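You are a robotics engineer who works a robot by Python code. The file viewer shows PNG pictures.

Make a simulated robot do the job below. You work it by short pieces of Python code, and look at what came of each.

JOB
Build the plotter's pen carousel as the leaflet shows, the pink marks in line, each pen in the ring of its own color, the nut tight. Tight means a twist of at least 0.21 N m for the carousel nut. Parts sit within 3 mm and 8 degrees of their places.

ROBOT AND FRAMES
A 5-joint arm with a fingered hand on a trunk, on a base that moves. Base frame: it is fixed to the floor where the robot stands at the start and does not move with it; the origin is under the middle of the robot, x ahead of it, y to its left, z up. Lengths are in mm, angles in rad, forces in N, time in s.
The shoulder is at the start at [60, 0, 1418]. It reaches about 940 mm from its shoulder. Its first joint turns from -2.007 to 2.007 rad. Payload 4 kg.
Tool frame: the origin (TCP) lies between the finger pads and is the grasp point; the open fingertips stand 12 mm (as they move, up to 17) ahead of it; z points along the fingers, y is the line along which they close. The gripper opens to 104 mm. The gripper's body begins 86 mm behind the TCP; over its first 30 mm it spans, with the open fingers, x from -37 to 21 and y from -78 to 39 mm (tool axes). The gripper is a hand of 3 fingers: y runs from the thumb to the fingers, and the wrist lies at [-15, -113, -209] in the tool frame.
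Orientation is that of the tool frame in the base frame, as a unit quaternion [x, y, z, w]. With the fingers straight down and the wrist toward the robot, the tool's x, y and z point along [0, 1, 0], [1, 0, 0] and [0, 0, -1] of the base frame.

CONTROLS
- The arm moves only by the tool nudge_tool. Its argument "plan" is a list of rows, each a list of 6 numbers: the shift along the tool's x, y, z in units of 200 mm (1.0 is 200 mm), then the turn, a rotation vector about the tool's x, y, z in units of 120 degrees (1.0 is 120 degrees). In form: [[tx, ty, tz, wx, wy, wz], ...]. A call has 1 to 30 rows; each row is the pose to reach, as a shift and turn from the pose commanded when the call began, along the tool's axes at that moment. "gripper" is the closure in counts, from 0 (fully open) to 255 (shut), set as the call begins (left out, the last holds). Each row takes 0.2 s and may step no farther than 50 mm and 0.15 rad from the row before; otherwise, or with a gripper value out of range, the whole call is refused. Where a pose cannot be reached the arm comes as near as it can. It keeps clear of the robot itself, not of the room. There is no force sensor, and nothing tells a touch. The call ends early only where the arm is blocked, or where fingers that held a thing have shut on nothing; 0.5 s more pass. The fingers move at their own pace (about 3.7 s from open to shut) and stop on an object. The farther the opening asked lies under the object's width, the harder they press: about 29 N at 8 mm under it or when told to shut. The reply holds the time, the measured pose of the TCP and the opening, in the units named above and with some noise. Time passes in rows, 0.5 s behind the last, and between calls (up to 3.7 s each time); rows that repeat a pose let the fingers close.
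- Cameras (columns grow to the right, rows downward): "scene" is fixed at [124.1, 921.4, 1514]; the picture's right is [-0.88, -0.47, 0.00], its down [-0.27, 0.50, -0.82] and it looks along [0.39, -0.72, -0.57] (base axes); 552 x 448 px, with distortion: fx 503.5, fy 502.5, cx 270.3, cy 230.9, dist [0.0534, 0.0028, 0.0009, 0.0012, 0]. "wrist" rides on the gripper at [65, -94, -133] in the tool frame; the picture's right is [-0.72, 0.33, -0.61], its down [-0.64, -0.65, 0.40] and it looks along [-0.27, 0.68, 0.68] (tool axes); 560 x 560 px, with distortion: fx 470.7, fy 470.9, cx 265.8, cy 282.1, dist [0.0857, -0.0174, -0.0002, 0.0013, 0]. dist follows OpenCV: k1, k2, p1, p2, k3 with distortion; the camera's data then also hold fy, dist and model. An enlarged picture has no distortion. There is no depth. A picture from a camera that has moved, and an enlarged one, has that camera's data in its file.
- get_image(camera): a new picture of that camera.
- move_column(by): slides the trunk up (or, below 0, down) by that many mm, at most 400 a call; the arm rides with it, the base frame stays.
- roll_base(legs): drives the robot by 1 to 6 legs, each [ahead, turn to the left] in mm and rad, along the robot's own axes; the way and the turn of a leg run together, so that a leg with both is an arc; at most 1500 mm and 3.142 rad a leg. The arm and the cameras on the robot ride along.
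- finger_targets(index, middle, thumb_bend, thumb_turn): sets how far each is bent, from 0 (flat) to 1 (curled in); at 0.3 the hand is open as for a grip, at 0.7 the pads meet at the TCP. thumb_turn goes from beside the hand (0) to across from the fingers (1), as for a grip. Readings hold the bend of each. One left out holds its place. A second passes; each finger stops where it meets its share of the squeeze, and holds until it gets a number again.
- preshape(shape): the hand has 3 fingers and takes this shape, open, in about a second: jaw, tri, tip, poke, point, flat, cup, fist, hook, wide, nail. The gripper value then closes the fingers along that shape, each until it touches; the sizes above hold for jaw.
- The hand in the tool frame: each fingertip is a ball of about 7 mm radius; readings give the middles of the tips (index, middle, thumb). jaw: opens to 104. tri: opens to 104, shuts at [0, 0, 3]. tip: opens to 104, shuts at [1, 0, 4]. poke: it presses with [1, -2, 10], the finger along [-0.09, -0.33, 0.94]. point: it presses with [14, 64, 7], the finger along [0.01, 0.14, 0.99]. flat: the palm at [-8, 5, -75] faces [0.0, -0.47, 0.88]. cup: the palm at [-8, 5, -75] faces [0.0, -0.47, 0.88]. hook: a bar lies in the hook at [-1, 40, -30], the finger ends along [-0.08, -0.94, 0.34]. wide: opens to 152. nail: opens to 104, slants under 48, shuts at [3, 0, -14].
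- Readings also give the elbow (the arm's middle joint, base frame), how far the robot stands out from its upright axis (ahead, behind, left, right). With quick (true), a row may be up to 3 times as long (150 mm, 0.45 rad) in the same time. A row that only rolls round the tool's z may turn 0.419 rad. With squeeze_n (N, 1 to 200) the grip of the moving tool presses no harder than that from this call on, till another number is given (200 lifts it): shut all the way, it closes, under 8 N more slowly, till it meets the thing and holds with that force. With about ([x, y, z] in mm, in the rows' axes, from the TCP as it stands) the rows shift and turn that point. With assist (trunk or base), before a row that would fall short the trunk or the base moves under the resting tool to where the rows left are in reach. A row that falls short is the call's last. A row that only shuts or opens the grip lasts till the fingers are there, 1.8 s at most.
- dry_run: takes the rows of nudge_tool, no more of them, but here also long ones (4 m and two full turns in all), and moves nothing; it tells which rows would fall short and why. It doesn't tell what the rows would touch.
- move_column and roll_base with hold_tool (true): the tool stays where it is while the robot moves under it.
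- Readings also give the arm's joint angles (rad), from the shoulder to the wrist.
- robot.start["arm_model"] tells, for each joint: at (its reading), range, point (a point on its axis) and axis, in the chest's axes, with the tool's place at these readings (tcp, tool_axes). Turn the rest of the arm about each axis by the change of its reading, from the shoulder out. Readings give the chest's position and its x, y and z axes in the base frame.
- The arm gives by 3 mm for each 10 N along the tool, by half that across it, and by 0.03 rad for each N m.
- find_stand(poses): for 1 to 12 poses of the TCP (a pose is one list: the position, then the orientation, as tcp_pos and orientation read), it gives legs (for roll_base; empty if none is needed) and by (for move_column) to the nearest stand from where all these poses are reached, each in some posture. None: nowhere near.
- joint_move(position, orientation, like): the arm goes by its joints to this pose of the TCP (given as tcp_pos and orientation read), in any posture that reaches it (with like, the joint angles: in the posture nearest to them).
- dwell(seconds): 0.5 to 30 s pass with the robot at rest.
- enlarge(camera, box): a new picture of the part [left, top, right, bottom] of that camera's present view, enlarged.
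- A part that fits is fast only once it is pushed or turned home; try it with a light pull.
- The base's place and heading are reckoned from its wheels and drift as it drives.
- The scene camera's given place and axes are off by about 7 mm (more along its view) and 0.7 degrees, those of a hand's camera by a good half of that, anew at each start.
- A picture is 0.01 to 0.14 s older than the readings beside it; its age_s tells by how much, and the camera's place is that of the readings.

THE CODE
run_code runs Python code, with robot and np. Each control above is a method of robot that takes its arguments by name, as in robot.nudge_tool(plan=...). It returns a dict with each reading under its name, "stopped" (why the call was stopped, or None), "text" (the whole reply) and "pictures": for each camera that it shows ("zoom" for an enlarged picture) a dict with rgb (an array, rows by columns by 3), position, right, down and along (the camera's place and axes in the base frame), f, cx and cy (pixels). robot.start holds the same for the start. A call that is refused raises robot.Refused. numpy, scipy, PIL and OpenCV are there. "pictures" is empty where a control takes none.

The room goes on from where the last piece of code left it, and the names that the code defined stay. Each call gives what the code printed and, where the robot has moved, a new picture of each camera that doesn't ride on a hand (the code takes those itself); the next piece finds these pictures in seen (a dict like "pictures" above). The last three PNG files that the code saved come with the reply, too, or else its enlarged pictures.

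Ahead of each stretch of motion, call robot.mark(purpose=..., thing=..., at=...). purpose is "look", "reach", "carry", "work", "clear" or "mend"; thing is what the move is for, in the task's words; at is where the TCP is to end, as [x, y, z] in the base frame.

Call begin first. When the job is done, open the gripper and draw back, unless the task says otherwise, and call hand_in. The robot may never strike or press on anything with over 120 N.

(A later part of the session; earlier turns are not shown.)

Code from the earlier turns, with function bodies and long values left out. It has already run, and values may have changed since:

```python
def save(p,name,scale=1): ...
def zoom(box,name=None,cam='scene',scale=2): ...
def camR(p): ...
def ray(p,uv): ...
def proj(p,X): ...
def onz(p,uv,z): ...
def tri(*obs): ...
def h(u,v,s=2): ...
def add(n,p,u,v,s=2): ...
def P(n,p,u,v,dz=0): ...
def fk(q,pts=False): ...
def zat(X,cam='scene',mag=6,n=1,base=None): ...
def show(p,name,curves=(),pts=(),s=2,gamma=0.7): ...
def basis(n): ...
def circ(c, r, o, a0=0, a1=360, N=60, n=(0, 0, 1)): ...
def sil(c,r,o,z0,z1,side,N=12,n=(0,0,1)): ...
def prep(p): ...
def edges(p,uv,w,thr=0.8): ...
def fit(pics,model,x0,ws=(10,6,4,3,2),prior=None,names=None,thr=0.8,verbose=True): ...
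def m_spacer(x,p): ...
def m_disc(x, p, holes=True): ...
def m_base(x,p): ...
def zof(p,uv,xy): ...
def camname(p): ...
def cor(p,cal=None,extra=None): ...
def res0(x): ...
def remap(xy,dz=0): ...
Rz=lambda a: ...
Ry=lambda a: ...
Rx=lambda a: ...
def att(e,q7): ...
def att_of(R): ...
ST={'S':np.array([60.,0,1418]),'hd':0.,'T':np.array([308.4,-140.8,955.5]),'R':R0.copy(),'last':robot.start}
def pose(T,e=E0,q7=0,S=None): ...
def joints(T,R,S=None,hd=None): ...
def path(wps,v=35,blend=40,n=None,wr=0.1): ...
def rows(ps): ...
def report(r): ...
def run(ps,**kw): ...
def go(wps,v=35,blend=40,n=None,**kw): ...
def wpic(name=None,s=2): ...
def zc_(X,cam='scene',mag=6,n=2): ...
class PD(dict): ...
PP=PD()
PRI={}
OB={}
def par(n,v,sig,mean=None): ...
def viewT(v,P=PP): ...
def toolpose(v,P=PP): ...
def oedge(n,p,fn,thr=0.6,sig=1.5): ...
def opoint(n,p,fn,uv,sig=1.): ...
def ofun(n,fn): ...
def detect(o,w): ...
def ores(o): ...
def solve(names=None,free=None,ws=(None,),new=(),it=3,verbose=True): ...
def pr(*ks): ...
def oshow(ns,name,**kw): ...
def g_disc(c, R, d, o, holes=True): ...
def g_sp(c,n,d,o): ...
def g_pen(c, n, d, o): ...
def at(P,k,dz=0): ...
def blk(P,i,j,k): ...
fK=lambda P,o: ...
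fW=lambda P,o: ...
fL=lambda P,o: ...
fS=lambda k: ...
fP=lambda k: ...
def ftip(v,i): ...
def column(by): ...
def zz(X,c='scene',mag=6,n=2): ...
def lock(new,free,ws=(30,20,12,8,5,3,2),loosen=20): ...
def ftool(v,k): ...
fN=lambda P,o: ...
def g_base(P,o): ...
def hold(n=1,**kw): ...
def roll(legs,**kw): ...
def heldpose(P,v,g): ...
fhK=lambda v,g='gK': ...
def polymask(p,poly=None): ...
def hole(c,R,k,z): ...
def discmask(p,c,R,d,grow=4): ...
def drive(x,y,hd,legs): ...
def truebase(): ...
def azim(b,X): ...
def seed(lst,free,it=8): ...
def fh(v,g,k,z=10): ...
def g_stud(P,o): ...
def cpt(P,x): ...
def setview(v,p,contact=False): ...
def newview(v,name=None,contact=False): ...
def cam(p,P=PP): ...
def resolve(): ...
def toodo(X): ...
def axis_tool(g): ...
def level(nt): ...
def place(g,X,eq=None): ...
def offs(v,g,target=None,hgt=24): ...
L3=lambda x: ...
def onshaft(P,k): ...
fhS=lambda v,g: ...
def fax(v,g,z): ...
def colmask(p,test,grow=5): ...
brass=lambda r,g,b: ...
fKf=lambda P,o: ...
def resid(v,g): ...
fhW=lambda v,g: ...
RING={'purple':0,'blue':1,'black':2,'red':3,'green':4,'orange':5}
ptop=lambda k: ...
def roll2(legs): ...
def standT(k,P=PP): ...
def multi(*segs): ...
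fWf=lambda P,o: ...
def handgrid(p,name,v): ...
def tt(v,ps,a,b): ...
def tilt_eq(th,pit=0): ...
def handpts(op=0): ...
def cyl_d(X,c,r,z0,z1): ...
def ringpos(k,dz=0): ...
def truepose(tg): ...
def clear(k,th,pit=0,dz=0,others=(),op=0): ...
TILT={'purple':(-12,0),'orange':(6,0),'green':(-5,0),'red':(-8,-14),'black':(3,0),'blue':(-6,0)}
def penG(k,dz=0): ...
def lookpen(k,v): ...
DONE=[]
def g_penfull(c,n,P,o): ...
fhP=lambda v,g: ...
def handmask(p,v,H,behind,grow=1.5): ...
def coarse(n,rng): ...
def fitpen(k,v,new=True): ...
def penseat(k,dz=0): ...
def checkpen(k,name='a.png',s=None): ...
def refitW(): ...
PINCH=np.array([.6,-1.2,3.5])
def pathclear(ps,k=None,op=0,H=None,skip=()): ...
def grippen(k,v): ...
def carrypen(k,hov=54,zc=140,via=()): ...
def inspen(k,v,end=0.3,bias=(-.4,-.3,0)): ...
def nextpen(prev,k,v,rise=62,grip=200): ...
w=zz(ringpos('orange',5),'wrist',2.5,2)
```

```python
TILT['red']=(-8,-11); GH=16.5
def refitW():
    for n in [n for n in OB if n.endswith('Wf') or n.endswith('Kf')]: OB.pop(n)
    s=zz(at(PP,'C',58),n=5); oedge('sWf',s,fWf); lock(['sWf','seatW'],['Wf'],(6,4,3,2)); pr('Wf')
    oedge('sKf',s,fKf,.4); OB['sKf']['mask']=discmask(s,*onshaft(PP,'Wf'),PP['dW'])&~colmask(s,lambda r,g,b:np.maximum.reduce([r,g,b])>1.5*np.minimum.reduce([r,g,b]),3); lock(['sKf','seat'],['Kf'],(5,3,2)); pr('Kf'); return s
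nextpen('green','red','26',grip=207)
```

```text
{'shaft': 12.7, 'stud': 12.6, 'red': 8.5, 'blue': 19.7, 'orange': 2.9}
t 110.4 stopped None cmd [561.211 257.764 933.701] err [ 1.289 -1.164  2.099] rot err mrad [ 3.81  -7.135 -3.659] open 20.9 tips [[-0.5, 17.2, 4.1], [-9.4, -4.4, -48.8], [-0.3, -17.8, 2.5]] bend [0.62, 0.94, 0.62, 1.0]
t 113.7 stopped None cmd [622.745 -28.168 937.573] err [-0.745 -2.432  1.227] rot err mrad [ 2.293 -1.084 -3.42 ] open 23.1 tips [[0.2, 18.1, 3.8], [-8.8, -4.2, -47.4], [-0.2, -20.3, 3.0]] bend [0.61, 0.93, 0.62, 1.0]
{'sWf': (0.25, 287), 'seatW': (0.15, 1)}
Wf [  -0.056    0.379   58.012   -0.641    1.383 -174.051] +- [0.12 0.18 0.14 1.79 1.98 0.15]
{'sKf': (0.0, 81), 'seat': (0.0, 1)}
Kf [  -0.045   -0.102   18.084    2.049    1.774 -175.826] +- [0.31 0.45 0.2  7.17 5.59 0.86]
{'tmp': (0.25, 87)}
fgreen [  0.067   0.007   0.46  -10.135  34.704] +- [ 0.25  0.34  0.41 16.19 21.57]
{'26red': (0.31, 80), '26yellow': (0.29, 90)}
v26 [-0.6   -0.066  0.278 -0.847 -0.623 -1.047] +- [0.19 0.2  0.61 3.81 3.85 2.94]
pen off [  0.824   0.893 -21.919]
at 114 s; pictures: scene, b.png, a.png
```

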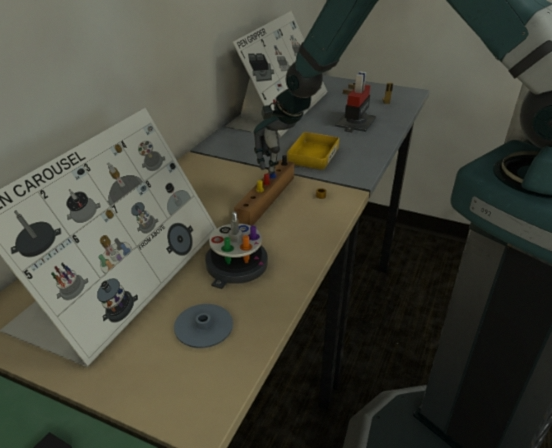

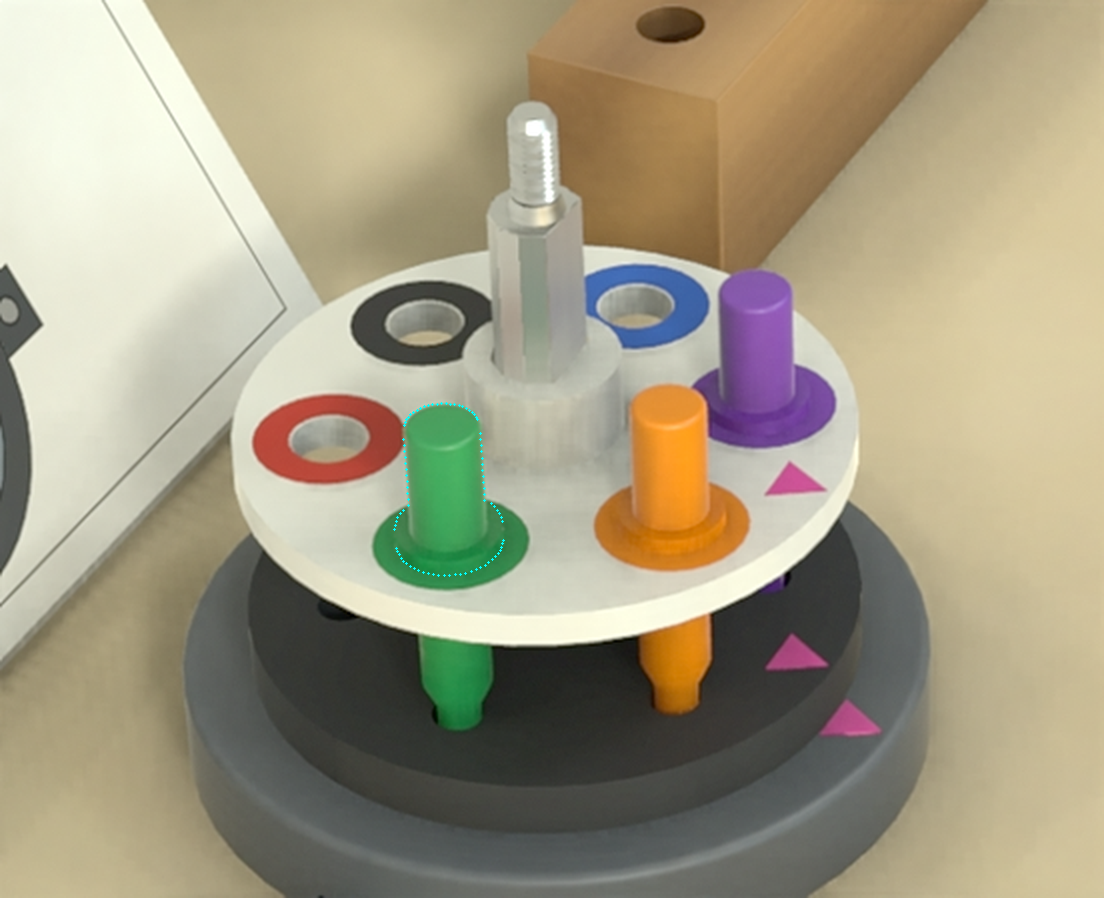

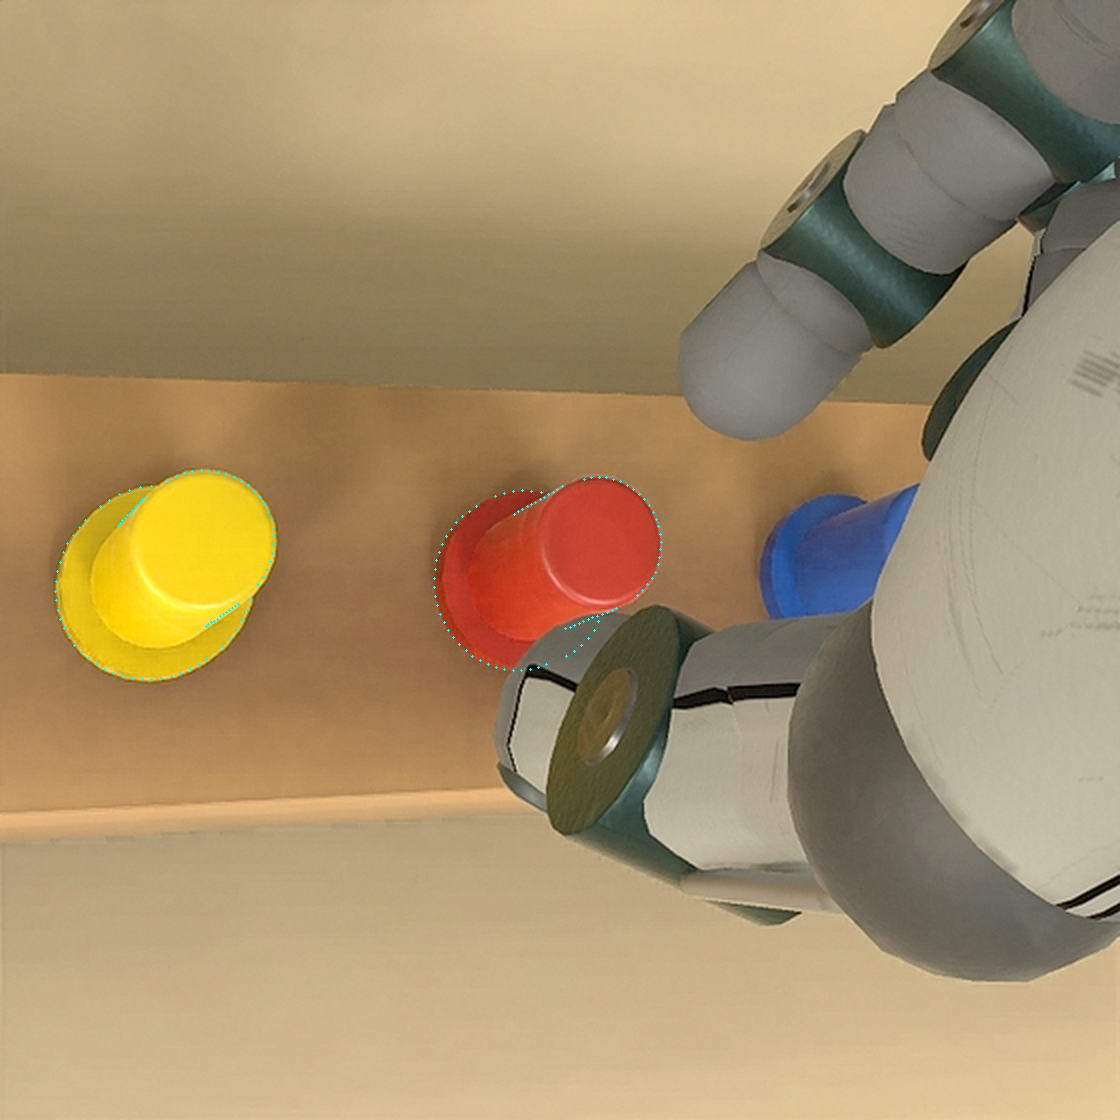

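```python
def penseat(k,dz=0):
    a=ringpos(k,dz); b=hole(*onshaft(PP,'Kf'),RING[k],10); a[:2]=.25*a[:2]+.75*b[:2]; return a
grippen('red','26'); carrypen('red',zc=132); fitpen('red','27')
```

```text
t 114.8 stopped None cmd [623.59  -27.29  915.654] err [ 0.21  -1.31   2.046] rot err mrad [ 0.333 -2.038 -6.336] open 23.1 tips [[0.2, 18.1, 3.8], [-8.8, -4.2, -47.4], [-0.2, -20.3, 3.0]] bend [0.61, 0.93, 0.62, 1.0]
t 116.3 stopped None cmd [623.59  -27.29  915.654] err [ 0.41  -1.71   2.446] rot err mrad [ 0.333 -2.038 -6.336] open 7.9 tips [[0.6, 10.9, 4.4], [-9.2, -3.1, -52.0], [-0.3, -11.2, 3.2]] bend [0.66, 0.96, 0.68, 1.0]
{'shaft': 18.4, 'stud': 18.0, 'yellow': 16.9, 'blue': 17.8}
t 119.4 stopped None cmd [595.099 241.4   987.65 ] err [ 1.101 -1.3    0.35 ] rot err mrad [ 1.158 -1.8   -4.614] open 7.9 tips [[0.6, 10.9, 4.4], [-9.1, -3.0, -57.8], [-0.3, -11.2, 3.2]] bend [0.66, 1.0, 0.68, 1.0]
{'27Wf': (0.2, 186)}
seed [-0.371  1.858 -3.397 -1.116]
{'27': (0.24, 69), 's27': (0.25, 112)}
gred [  -0.841    2.167   20.455 -157.005 -113.263   -0.   ] +- [0.12 0.13 0.14 5.38 5.45 0.01]
v27 [-0.028  0.003  0.377 -0.555 -0.132  0.051] +- 0
collar off [ 1.638  0.193 53.578] tip off [-1.567 -0.425 11.705] axis [0.076 0.015 0.997]
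at 119 s; pictures: scene, a.png, b.png
```

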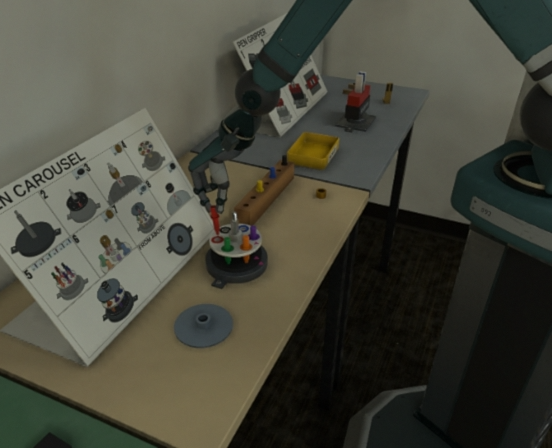

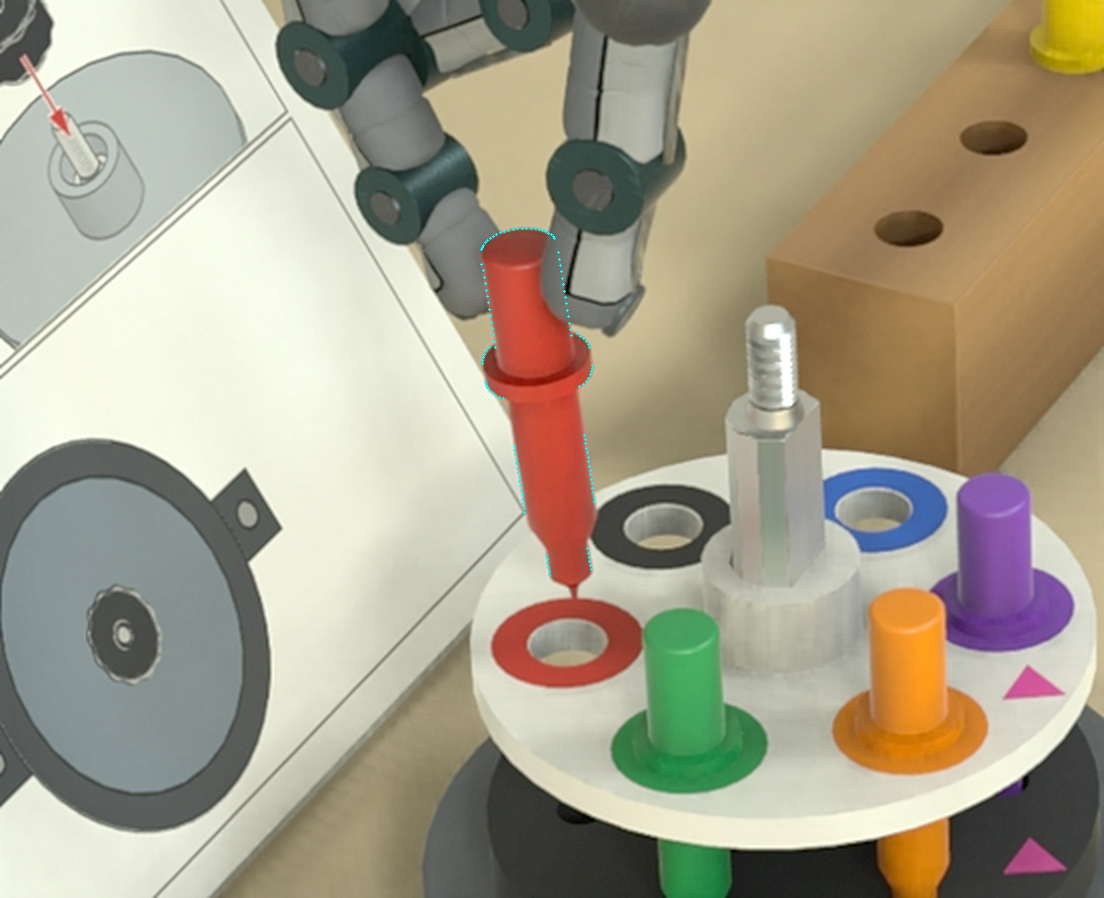

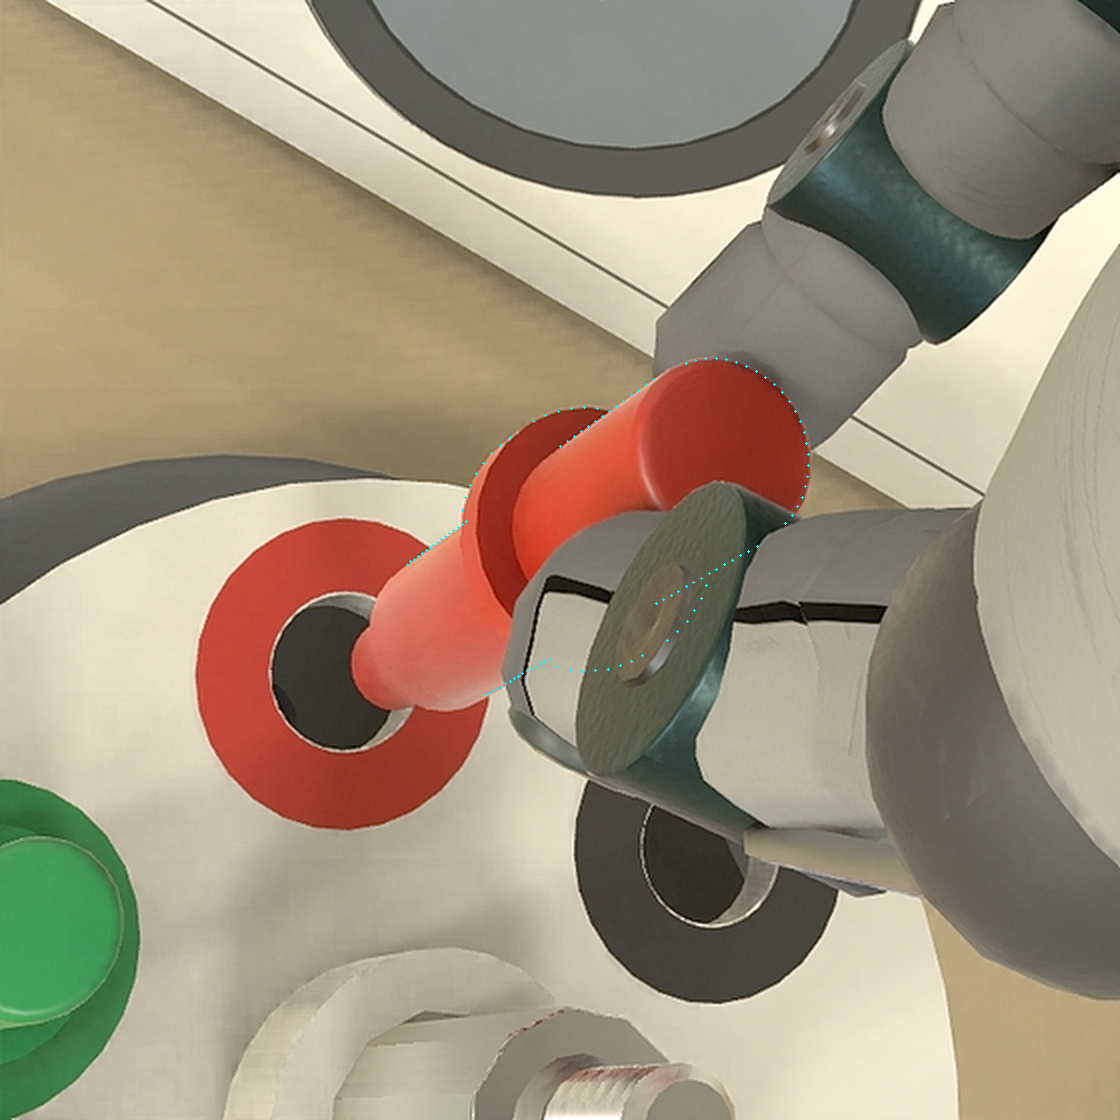

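```python
X,e=tri((cam(OB['s27']['p']),h(592,188)),(cam(OB['27']['p']),h(630,620))); T,R=toolpose('27'); print(R.T@(X-T),e)
def handpts(op=0):
    ch=[[(1,10.5+op,4,7),(3.3,20+op*.9,-8.5,7.7),(6.3,30+op*.5,-33.5,8.3),(10,33,-70,9)],[(0,-12.3-op,3,7.8),(0,-23.3-op*.8,-15.5,8.5),(0,-33-op*.2,-48,11),(3,-27,-85,14)],[(-12,34,-70,9),(-10,30,-31,8.3),(-8,1,-40,7.7),(-8.6,-3,-57,7)]]
    return np.concatenate([np.linspace(a,b,12) for c in ch for a,b in zip(c,c[1:])])
dl=resid('27','gred'); eq=level(axis_tool('gred'))
for de in (0,.02,.035):
    for end in (0.3,3):
        c=place('gred',penseat('red',end)+[de*20,0,0],(eq[0]+de,eq[1])); a=place('gred',penseat('red',47),(eq[0]+de,eq[1])); print(de,end); pathclear(path([a,c],v=11,blend=2),'red'); pathclear(path([a,c],v=11,blend=2),'red',op=4)
```

```text
[ 10.712 -22.888 -17.832] [np.float64(0.019331090865681584), np.float64(0.01933109086564399)]
0 0.3
{'shaft': -0.4, 'stud': -1.9, 'green': 11.5}
{'shaft': -1.4, 'stud': -2.1, 'green': 9.3}
0 3
{'shaft': 0.4, 'stud': -1.2, 'green': 12.1}
{'shaft': -0.7, 'stud': -1.5, 'green': 9.8}
0.02 0.3
{'shaft': 0.4, 'stud': -0.8, 'green': 12.1}
{'shaft': -0.6, 'stud': -1.3, 'green': 9.8}
0.02 3
{'shaft': 1.2, 'stud': -0.2, 'green': 12.7}
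{'shaft': 0.0, 'stud': -0.6, 'green': 10.3}
0.035 0.3
{'shaft': 1.1, 'stud': -0.0, 'green': 12.6}
{'shaft': -0.0, 'stud': -0.6, 'green': 10.3}
0.035 3
{'shaft': 1.9, 'stud': 0.7, 'green': 13.2}
{'shaft': 0.6, 'stud': 0.0, 'green': 10.8}
at 119 s; pictures: none, as the robot has not moved
```

```python
lock(['27','s27','27Wf'],['gred','v27'],(3,2),2); dl=resid('27','gred'); eq=level(axis_tool('gred')); de=.018; eq2=(eq[0]+de,eq[1])
a=place('gred',penseat('red',47)-dl+[.5,0,0],eq2); c=place('gred',penseat('red',2.0)-dl+[.5,-.1,0],eq2)
ps=multi(([a],dict(n=2)),([c],dict(v=11))); pathclear(ps,'red'); run(ps); checkpen('red'); W28=newview('28',contact=True); w=zz(ringpos('red',25),'wrist',2,2); show(w,'b.png')
```

```text
{'27': (0.19, 69), 's27': (0.25, 112), '27Wf': (0.21, 186)}
{'shaft': 0.7, 'stud': -0.7, 'green': 11.7}
t 121.5 stopped None cmd [593.241 239.855 936.116] err [ 1.459 -0.855  2.284] rot err mrad [ 2.023 -2.624 -4.599] open 7.9 tips [[0.6, 10.9, 4.4], [-9.1, -3.0, -57.8], [-0.3, -11.2, 3.2]] bend [0.66, 1.0, 0.68, 1.0]
{'tmp': (0.47, 81)}
fred [ 0.     0.013 -2.517 26.068  5.933] +- [ 0.26  0.34  0.38 16.89 21.91]
at 122 s; pictures: scene, a.png, b.png
```

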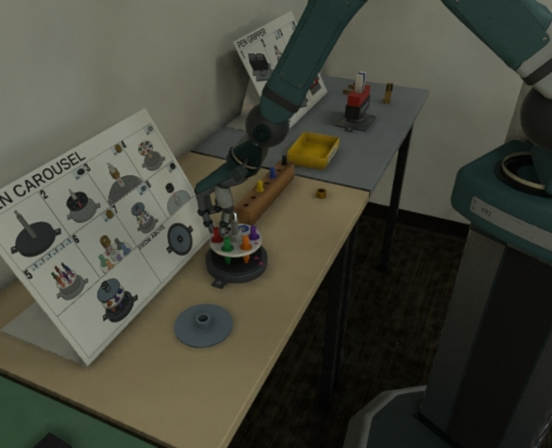

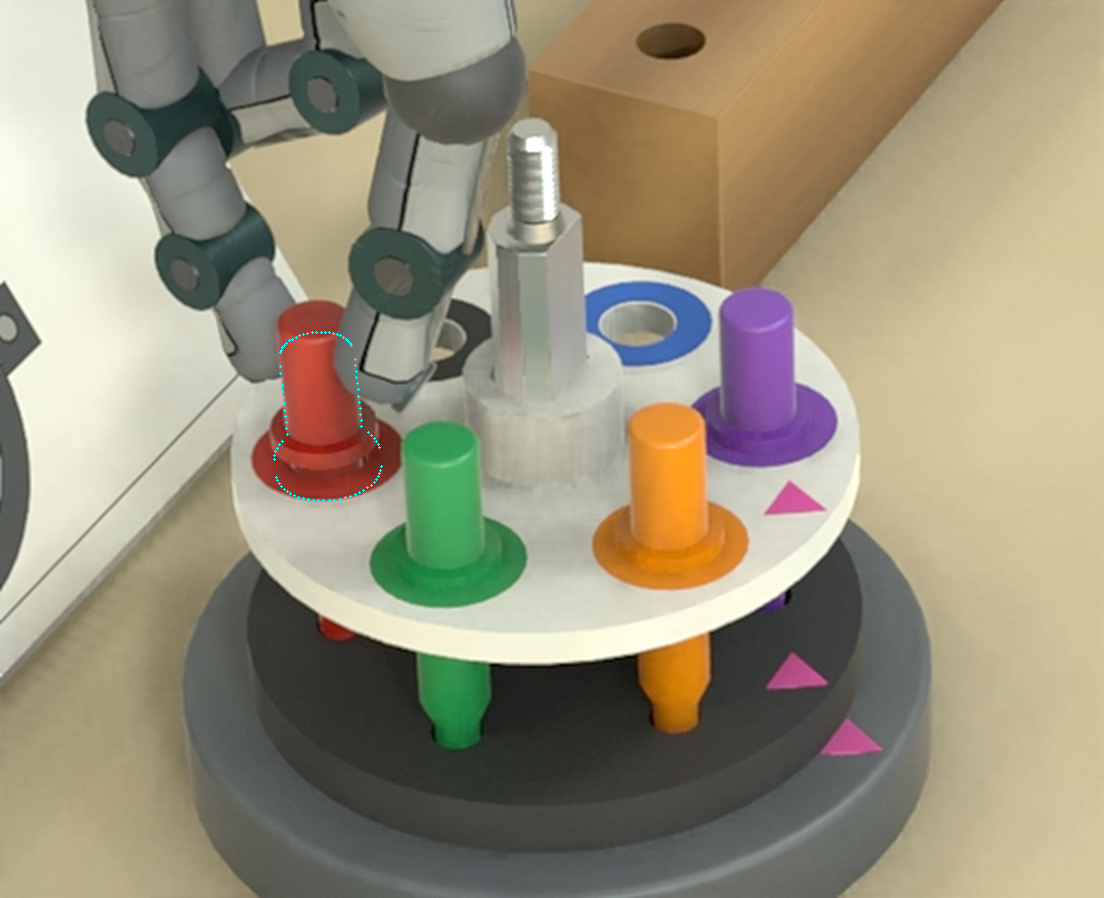

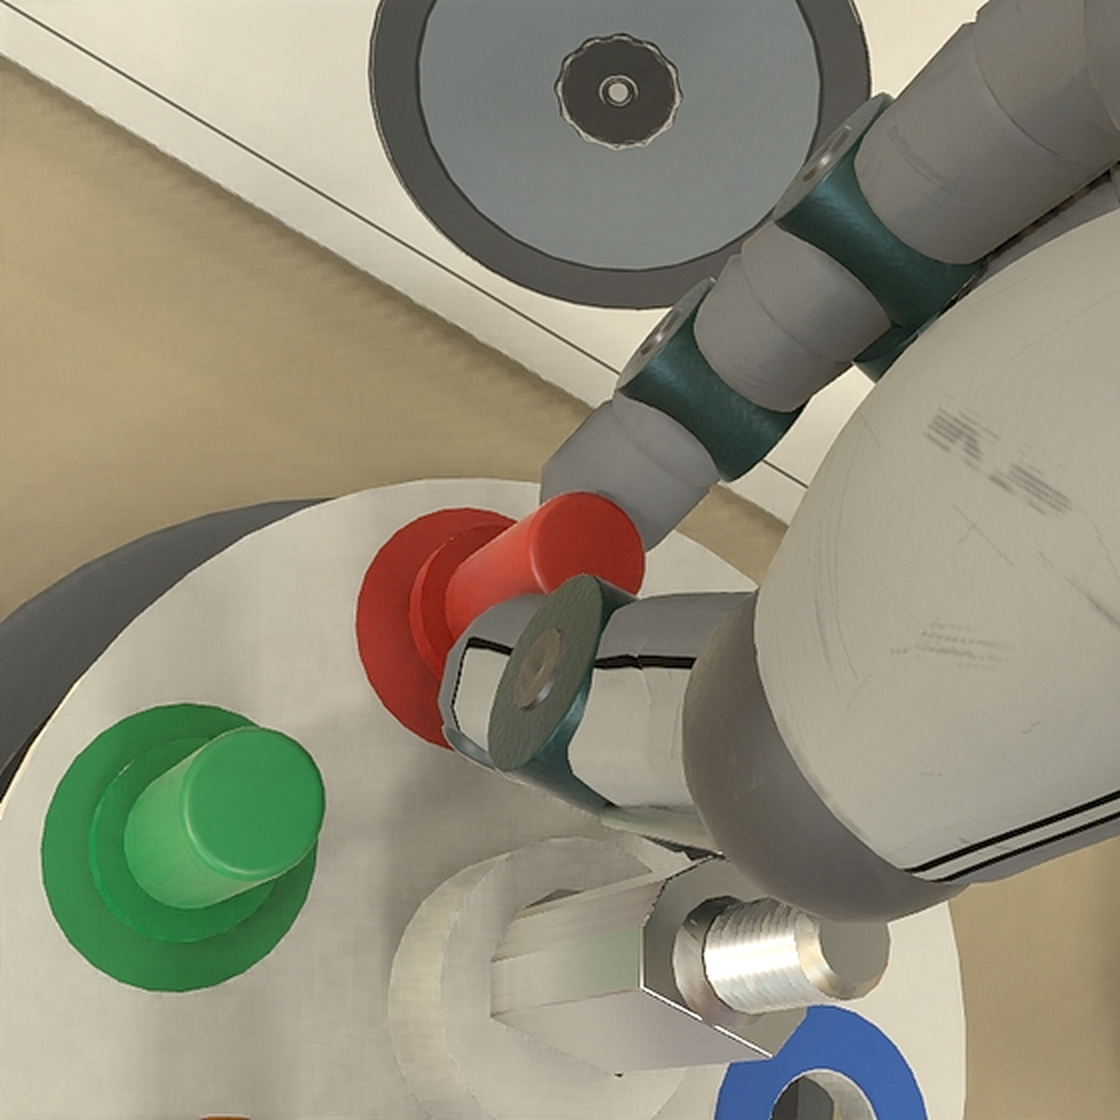

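```python
go([ST['T']-[0,0,2]],n=1)
robot.mark(purpose='clear',thing='red pen',at=L3(ST['T']+[4,2,60])); hold(1,gripper=210); DONE.append('red')
GH=17; k='black'; tg=place(PINCH,penG(k,21),tilt_eq(*TILT[k]))
ps=path([ST['T']+[2,2,12],ST['T']+[8,3,70],tg+[0,0,40,0,0],tg],v=36,blend=[4,14,25]); pathclear(ps,op=4)
robot.mark(purpose='reach',thing='black pen',at=L3(tg-[0,0,21,0,0])); run(ps)
s=refitW(); checkpen('red','b.png',s); lookpen(k,'29')
```

```text
t 122.0 stopped None cmd [593.241 239.855 934.116] err [0.059 0.145 2.484] rot err mrad [ 1.964 -2.638 -4.491] open 7.9 tips [[0.6, 10.9, 4.4], [-9.1, -3.0, -57.8], [-0.3, -11.2, 3.2]] bend [0.66, 1.0, 0.68, 1.0]
t 123.3 stopped None cmd [593.241 239.855 934.116] err [0.059 0.045 2.784] rot err mrad [ 1.964 -2.638 -4.491] open 18.0 tips [[-0.1, 15.9, 3.6], [-8.9, -4.0, -50.4], [0.8, -16.8, 2.8]] bend [0.62, 0.95, 0.63, 1.0]
{'shaft': 0.2, 'stud': -0.6, 'green': 9.4, 'red': 1.1, 'black': 9.2}
t 127.1 stopped None cmd [ 626.451 -135.17   938.507] err [-0.851 -0.83   2.793] rot err mrad [ 0.001 -3.655 -5.426] open 17.9 tips [[-0.1, 15.9, 3.6], [-8.3, -4.0, -47.1], [0.8, -16.8, 2.8]] bend [0.62, 0.93, 0.63, 1.0]
{'sWf': (0.25, 282), 'seatW': (0.1, 1)}
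Wf [   0.017    0.264   58.07     0.007    0.631 -174.886] +- [0.12 0.18 0.14 1.79 2.09 0.16]
{'sKf': (0.01, 73), 'seat': (0.0, 1)}
Kf [  -0.045   -0.109   18.083    1.412    1.98  -177.   ] +- [ 0.31  0.45  0.2   7.24  5.64 10.  ]
{'tmp': (0.25, 87)}
fred [  0.368   0.223   0.58  -16.234  40.039] +- [ 0.26  0.33  0.39 16.8  21.67]
{'29black': (0.24, 87)}
v29 [-1.419 -1.375  0.61  -0.073  0.603  0.032] +- [0.35 0.5  0.79 4.28 4.19 4.5 ]
pen off [  1.654   1.962 -22.538]
at 127 s; pictures: scene, b.png, a.png
```

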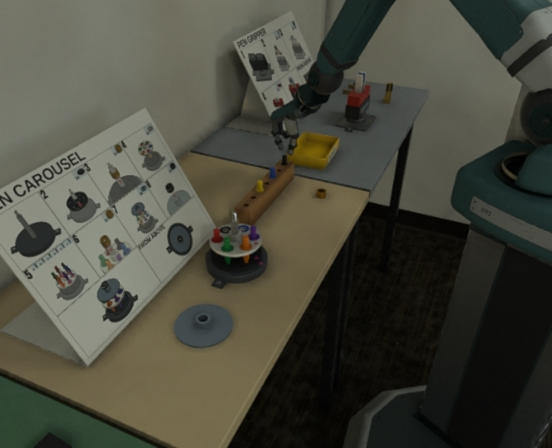

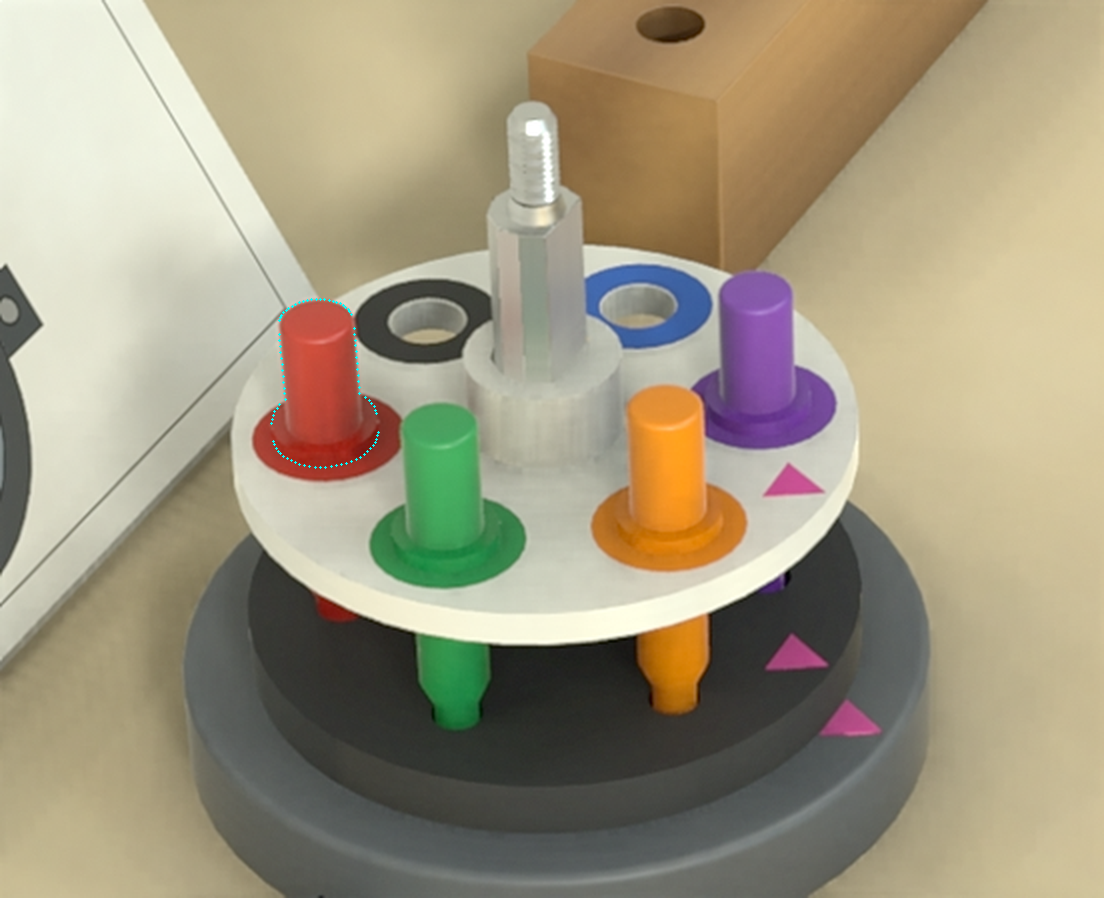

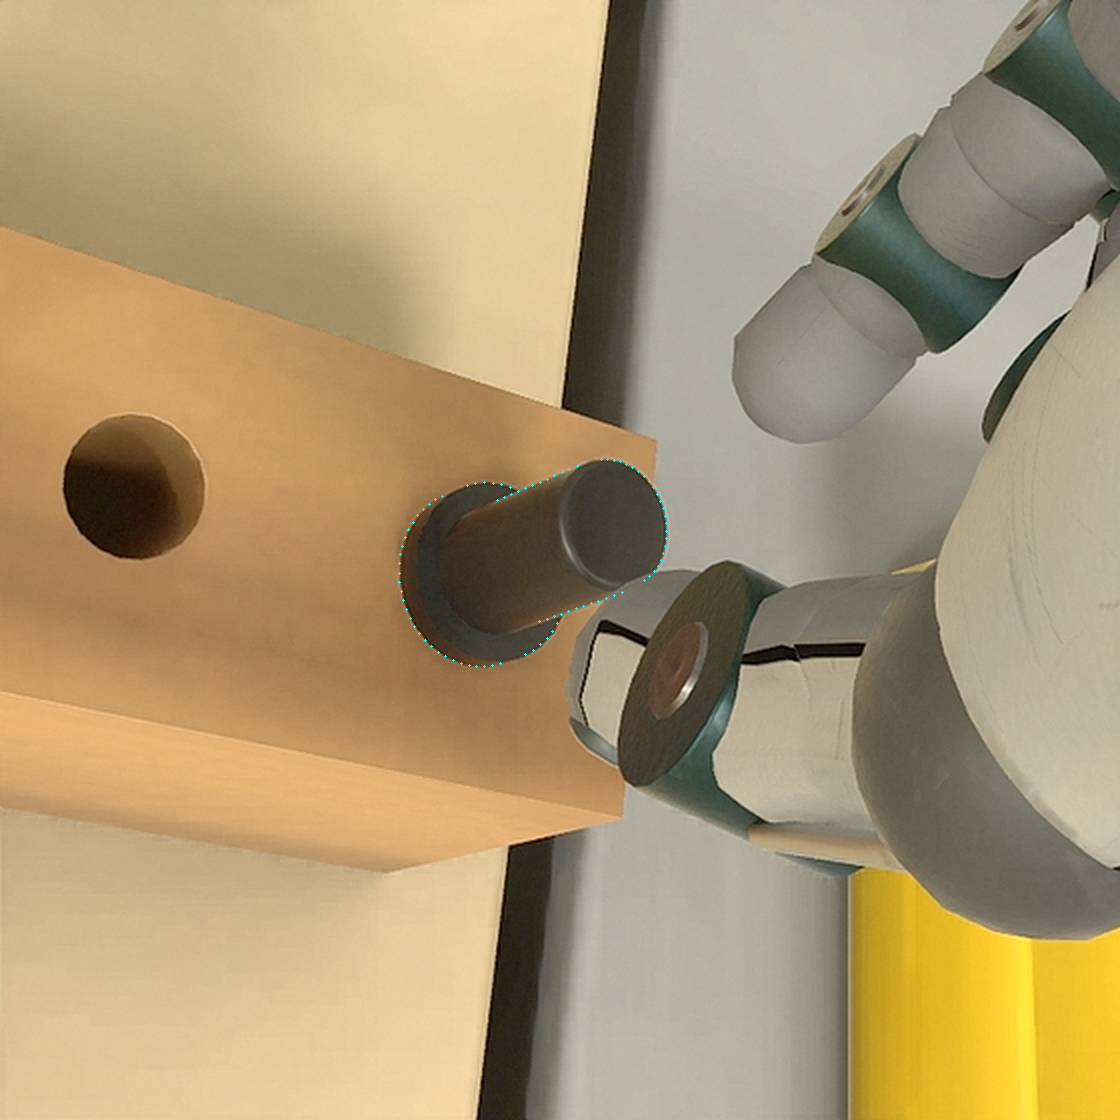

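```python
PP['Kf'][5]=-175.8; PRI['Kf']=(PP['Kf'].copy(),np.array([.3,.3,.3,5,5,.5]))
grippen('black','29'); carrypen('black',zc=128); fitpen('black','30')
```

```text
t 128.2 stopped None cmd [ 628.149 -133.238  915.969] err [-0.849 -0.562  2.431] rot err mrad [ 0.021 -3.583 -6.741] open 17.9 tips [[-0.1, 15.9, 3.6], [-8.3, -4.0, -47.1], [0.8, -16.8, 2.8]] bend [0.62, 0.93, 0.63, 1.0]
t 129.5 stopped None cmd [ 628.149 -133.238  915.969] err [-0.649 -0.662  2.831] rot err mrad [ 1.171 -5.218 -6.711] open 6.7 tips [[1.5, 10.9, 4.3], [-8.8, -3.0, -53.3], [0.3, -11.1, 3.1]] bend [0.66, 0.96, 0.67, 1.0]
{'stud': 19.5, 'blue': 19.5}
t 133.0 stopped None cmd [597.431 206.169 988.874] err [-0.631 -0.969  0.626] rot err mrad [ 1.288 -1.857 -3.789] open 7.0 tips [[1.2, 9.2, 3.9], [-8.3, -2.1, -58.9], [-0.2, -12.4, 2.7]] bend [0.67, 1.0, 0.67, 1.0]
{'30Wf': (0.24, 182)}
seed [-1.031  0.48  -1.093 -1.262]
{'30': (0.27, 80), 's30': (0.25, 110)}
gblack [ 0.819 -0.893 20.374 53.523 24.057  0.   ] +- [0.12 0.1  0.17 7.   4.86 0.01]
v30 [-0.658  0.275  0.26   0.013  0.313 -0.261] +- 0
collar off [ 0.377 -0.631 55.012] tip off [-0.582 -0.799 13.023] axis [0.023 0.004 1.   ]
at 133 s; pictures: scene, a.png, b.png
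```

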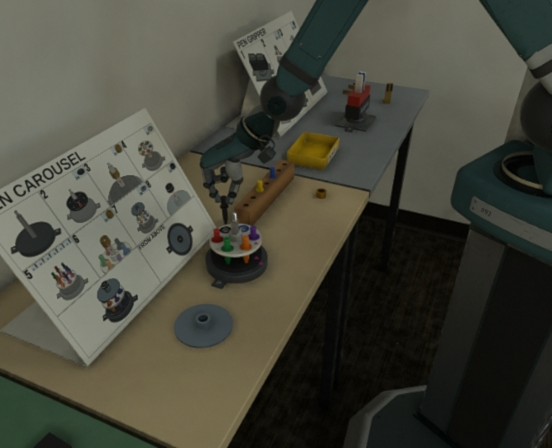

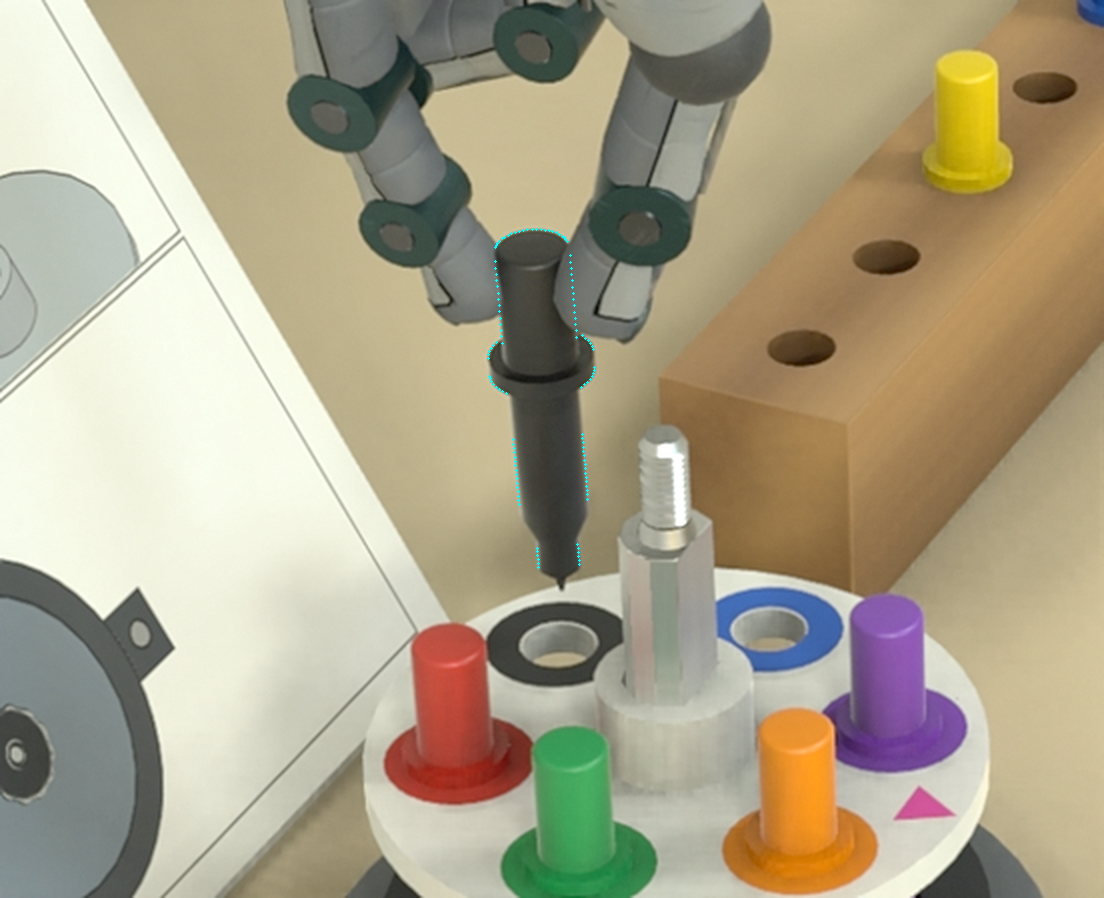

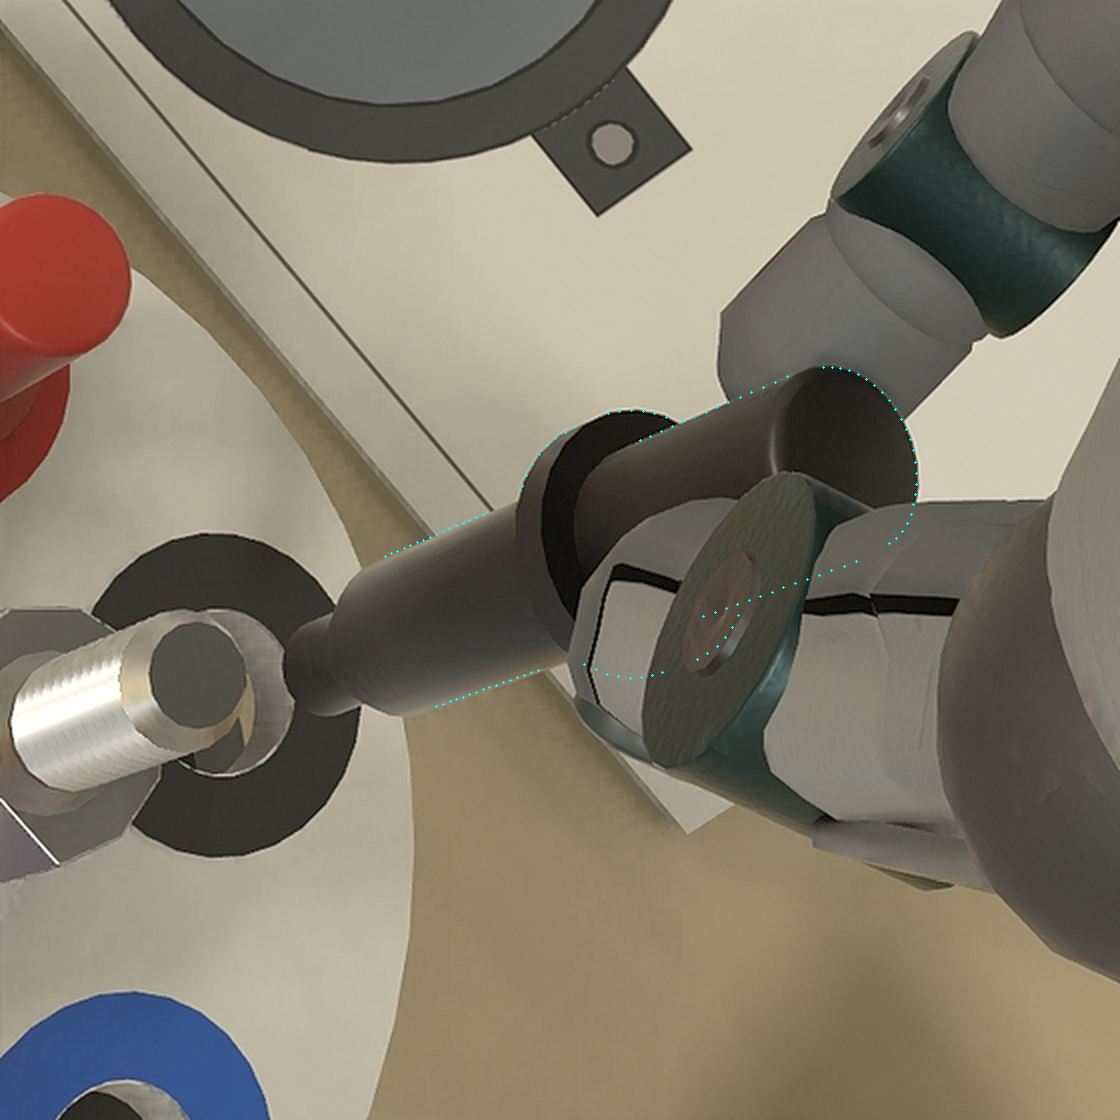

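```python
inspen('black','30',end=0.1,bias=(-.3,-.1,0)); checkpen('black')
```

```text
{'30': (0.25, 81), 's30': (0.27, 110), '30Wf': (0.25, 182)}
{'shaft': 5.4, 'stud': 7.4}
t 134.9 stopped None cmd [596.053 205.946 934.001] err [1.747 0.054 0.599] rot err mrad [ 0.823 -4.966 -3.104] open 7.1 tips [[1.2, 9.2, 3.9], [-8.3, -2.1, -58.9], [-0.2, -12.4, 2.7]] bend [0.67, 1.0, 0.67, 1.0]
{'tmp': (0.49, 74)}
fblack [-0.11  -0.078  1.45   0.686 12.5  ] +- [ 0.27  0.35  0.39 17.34 23.4 ]
at 135 s; pictures: scene, a.png
```

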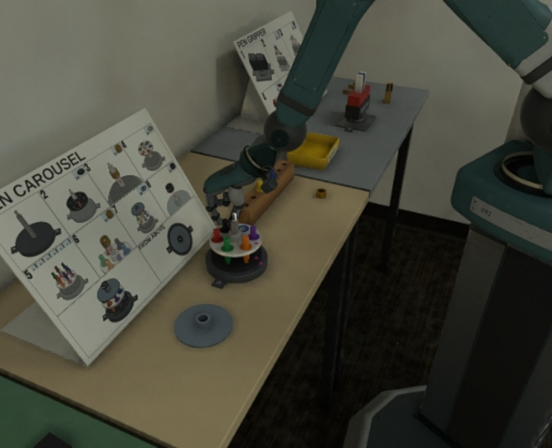

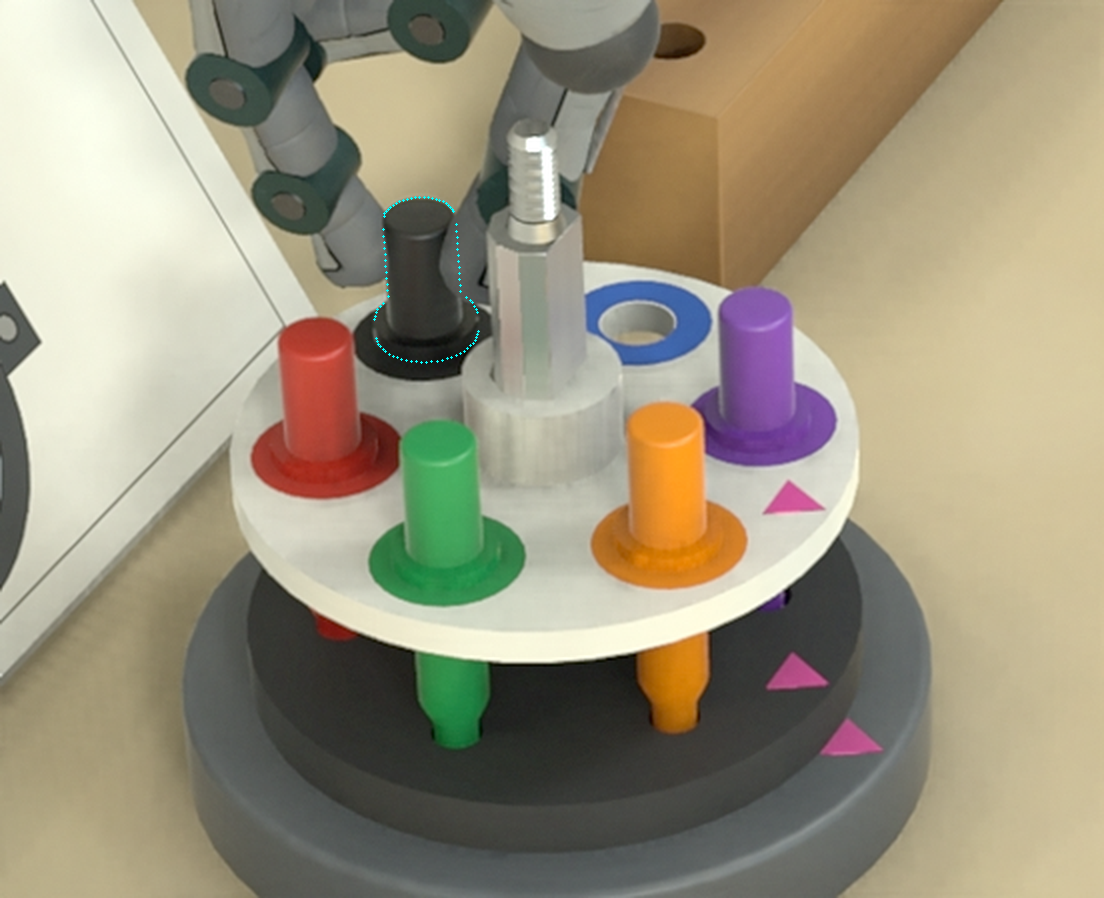

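```python
nextpen('black','blue','31',rise=45)
```

```text
{'shaft': 5.7, 'stud': 7.8, 'blue': 9.7}
t 136.2 stopped None cmd [596.053 205.946 934.001] err [1.847 0.054 0.599] rot err mrad [ 0.823 -4.966 -3.104] open 22.2 tips [[-0.1, 18.6, 4.1], [-8.3, -4.7, -47.8], [-0.6, -20.0, 3.2]] bend [0.6, 0.94, 0.61, 1.0]
t 139.2 stopped None cmd [623.611 -63.751 938.399] err [-0.811 -0.549  1.101] rot err mrad [-0.985 -4.151 -3.035] open 22.3 tips [[-0.1, 18.6, 4.1], [-7.3, -4.6, -47.6], [-0.6, -20.0, 3.2]] bend [0.6, 0.93, 0.61, 1.0]
{'sWf': (0.25, 275), 'seatW': (0.02, 1)}
Wf [   0.24     0.086   58.087   -0.967    0.312 -174.903] +- [0.13 0.18 0.14 1.87 2.27 0.16]
{'sKf': (0.01, 74), 'seat': (0.01, 1)}
Kf [  -0.047   -0.117   18.085    1.583    2.004 -175.8  ] +- [0.15 0.2  0.15 3.49 3.31 0.5 ]
{'tmp': (0.46, 87)}
fblack [ -0.126  -0.124   0.629 -14.888  29.213] +- [ 0.26  0.34  0.38 17.26 22.04]
{'31blue': (0.02, 82)}
v31 [-1.128 -0.733 -0.282 -0.294  0.317  0.021] +- [0.36 0.45 0.85 4.26 4.21 4.5 ]
pen off [  1.417   0.792 -20.951]
at 139 s; pictures: scene, b.png, a.png
```

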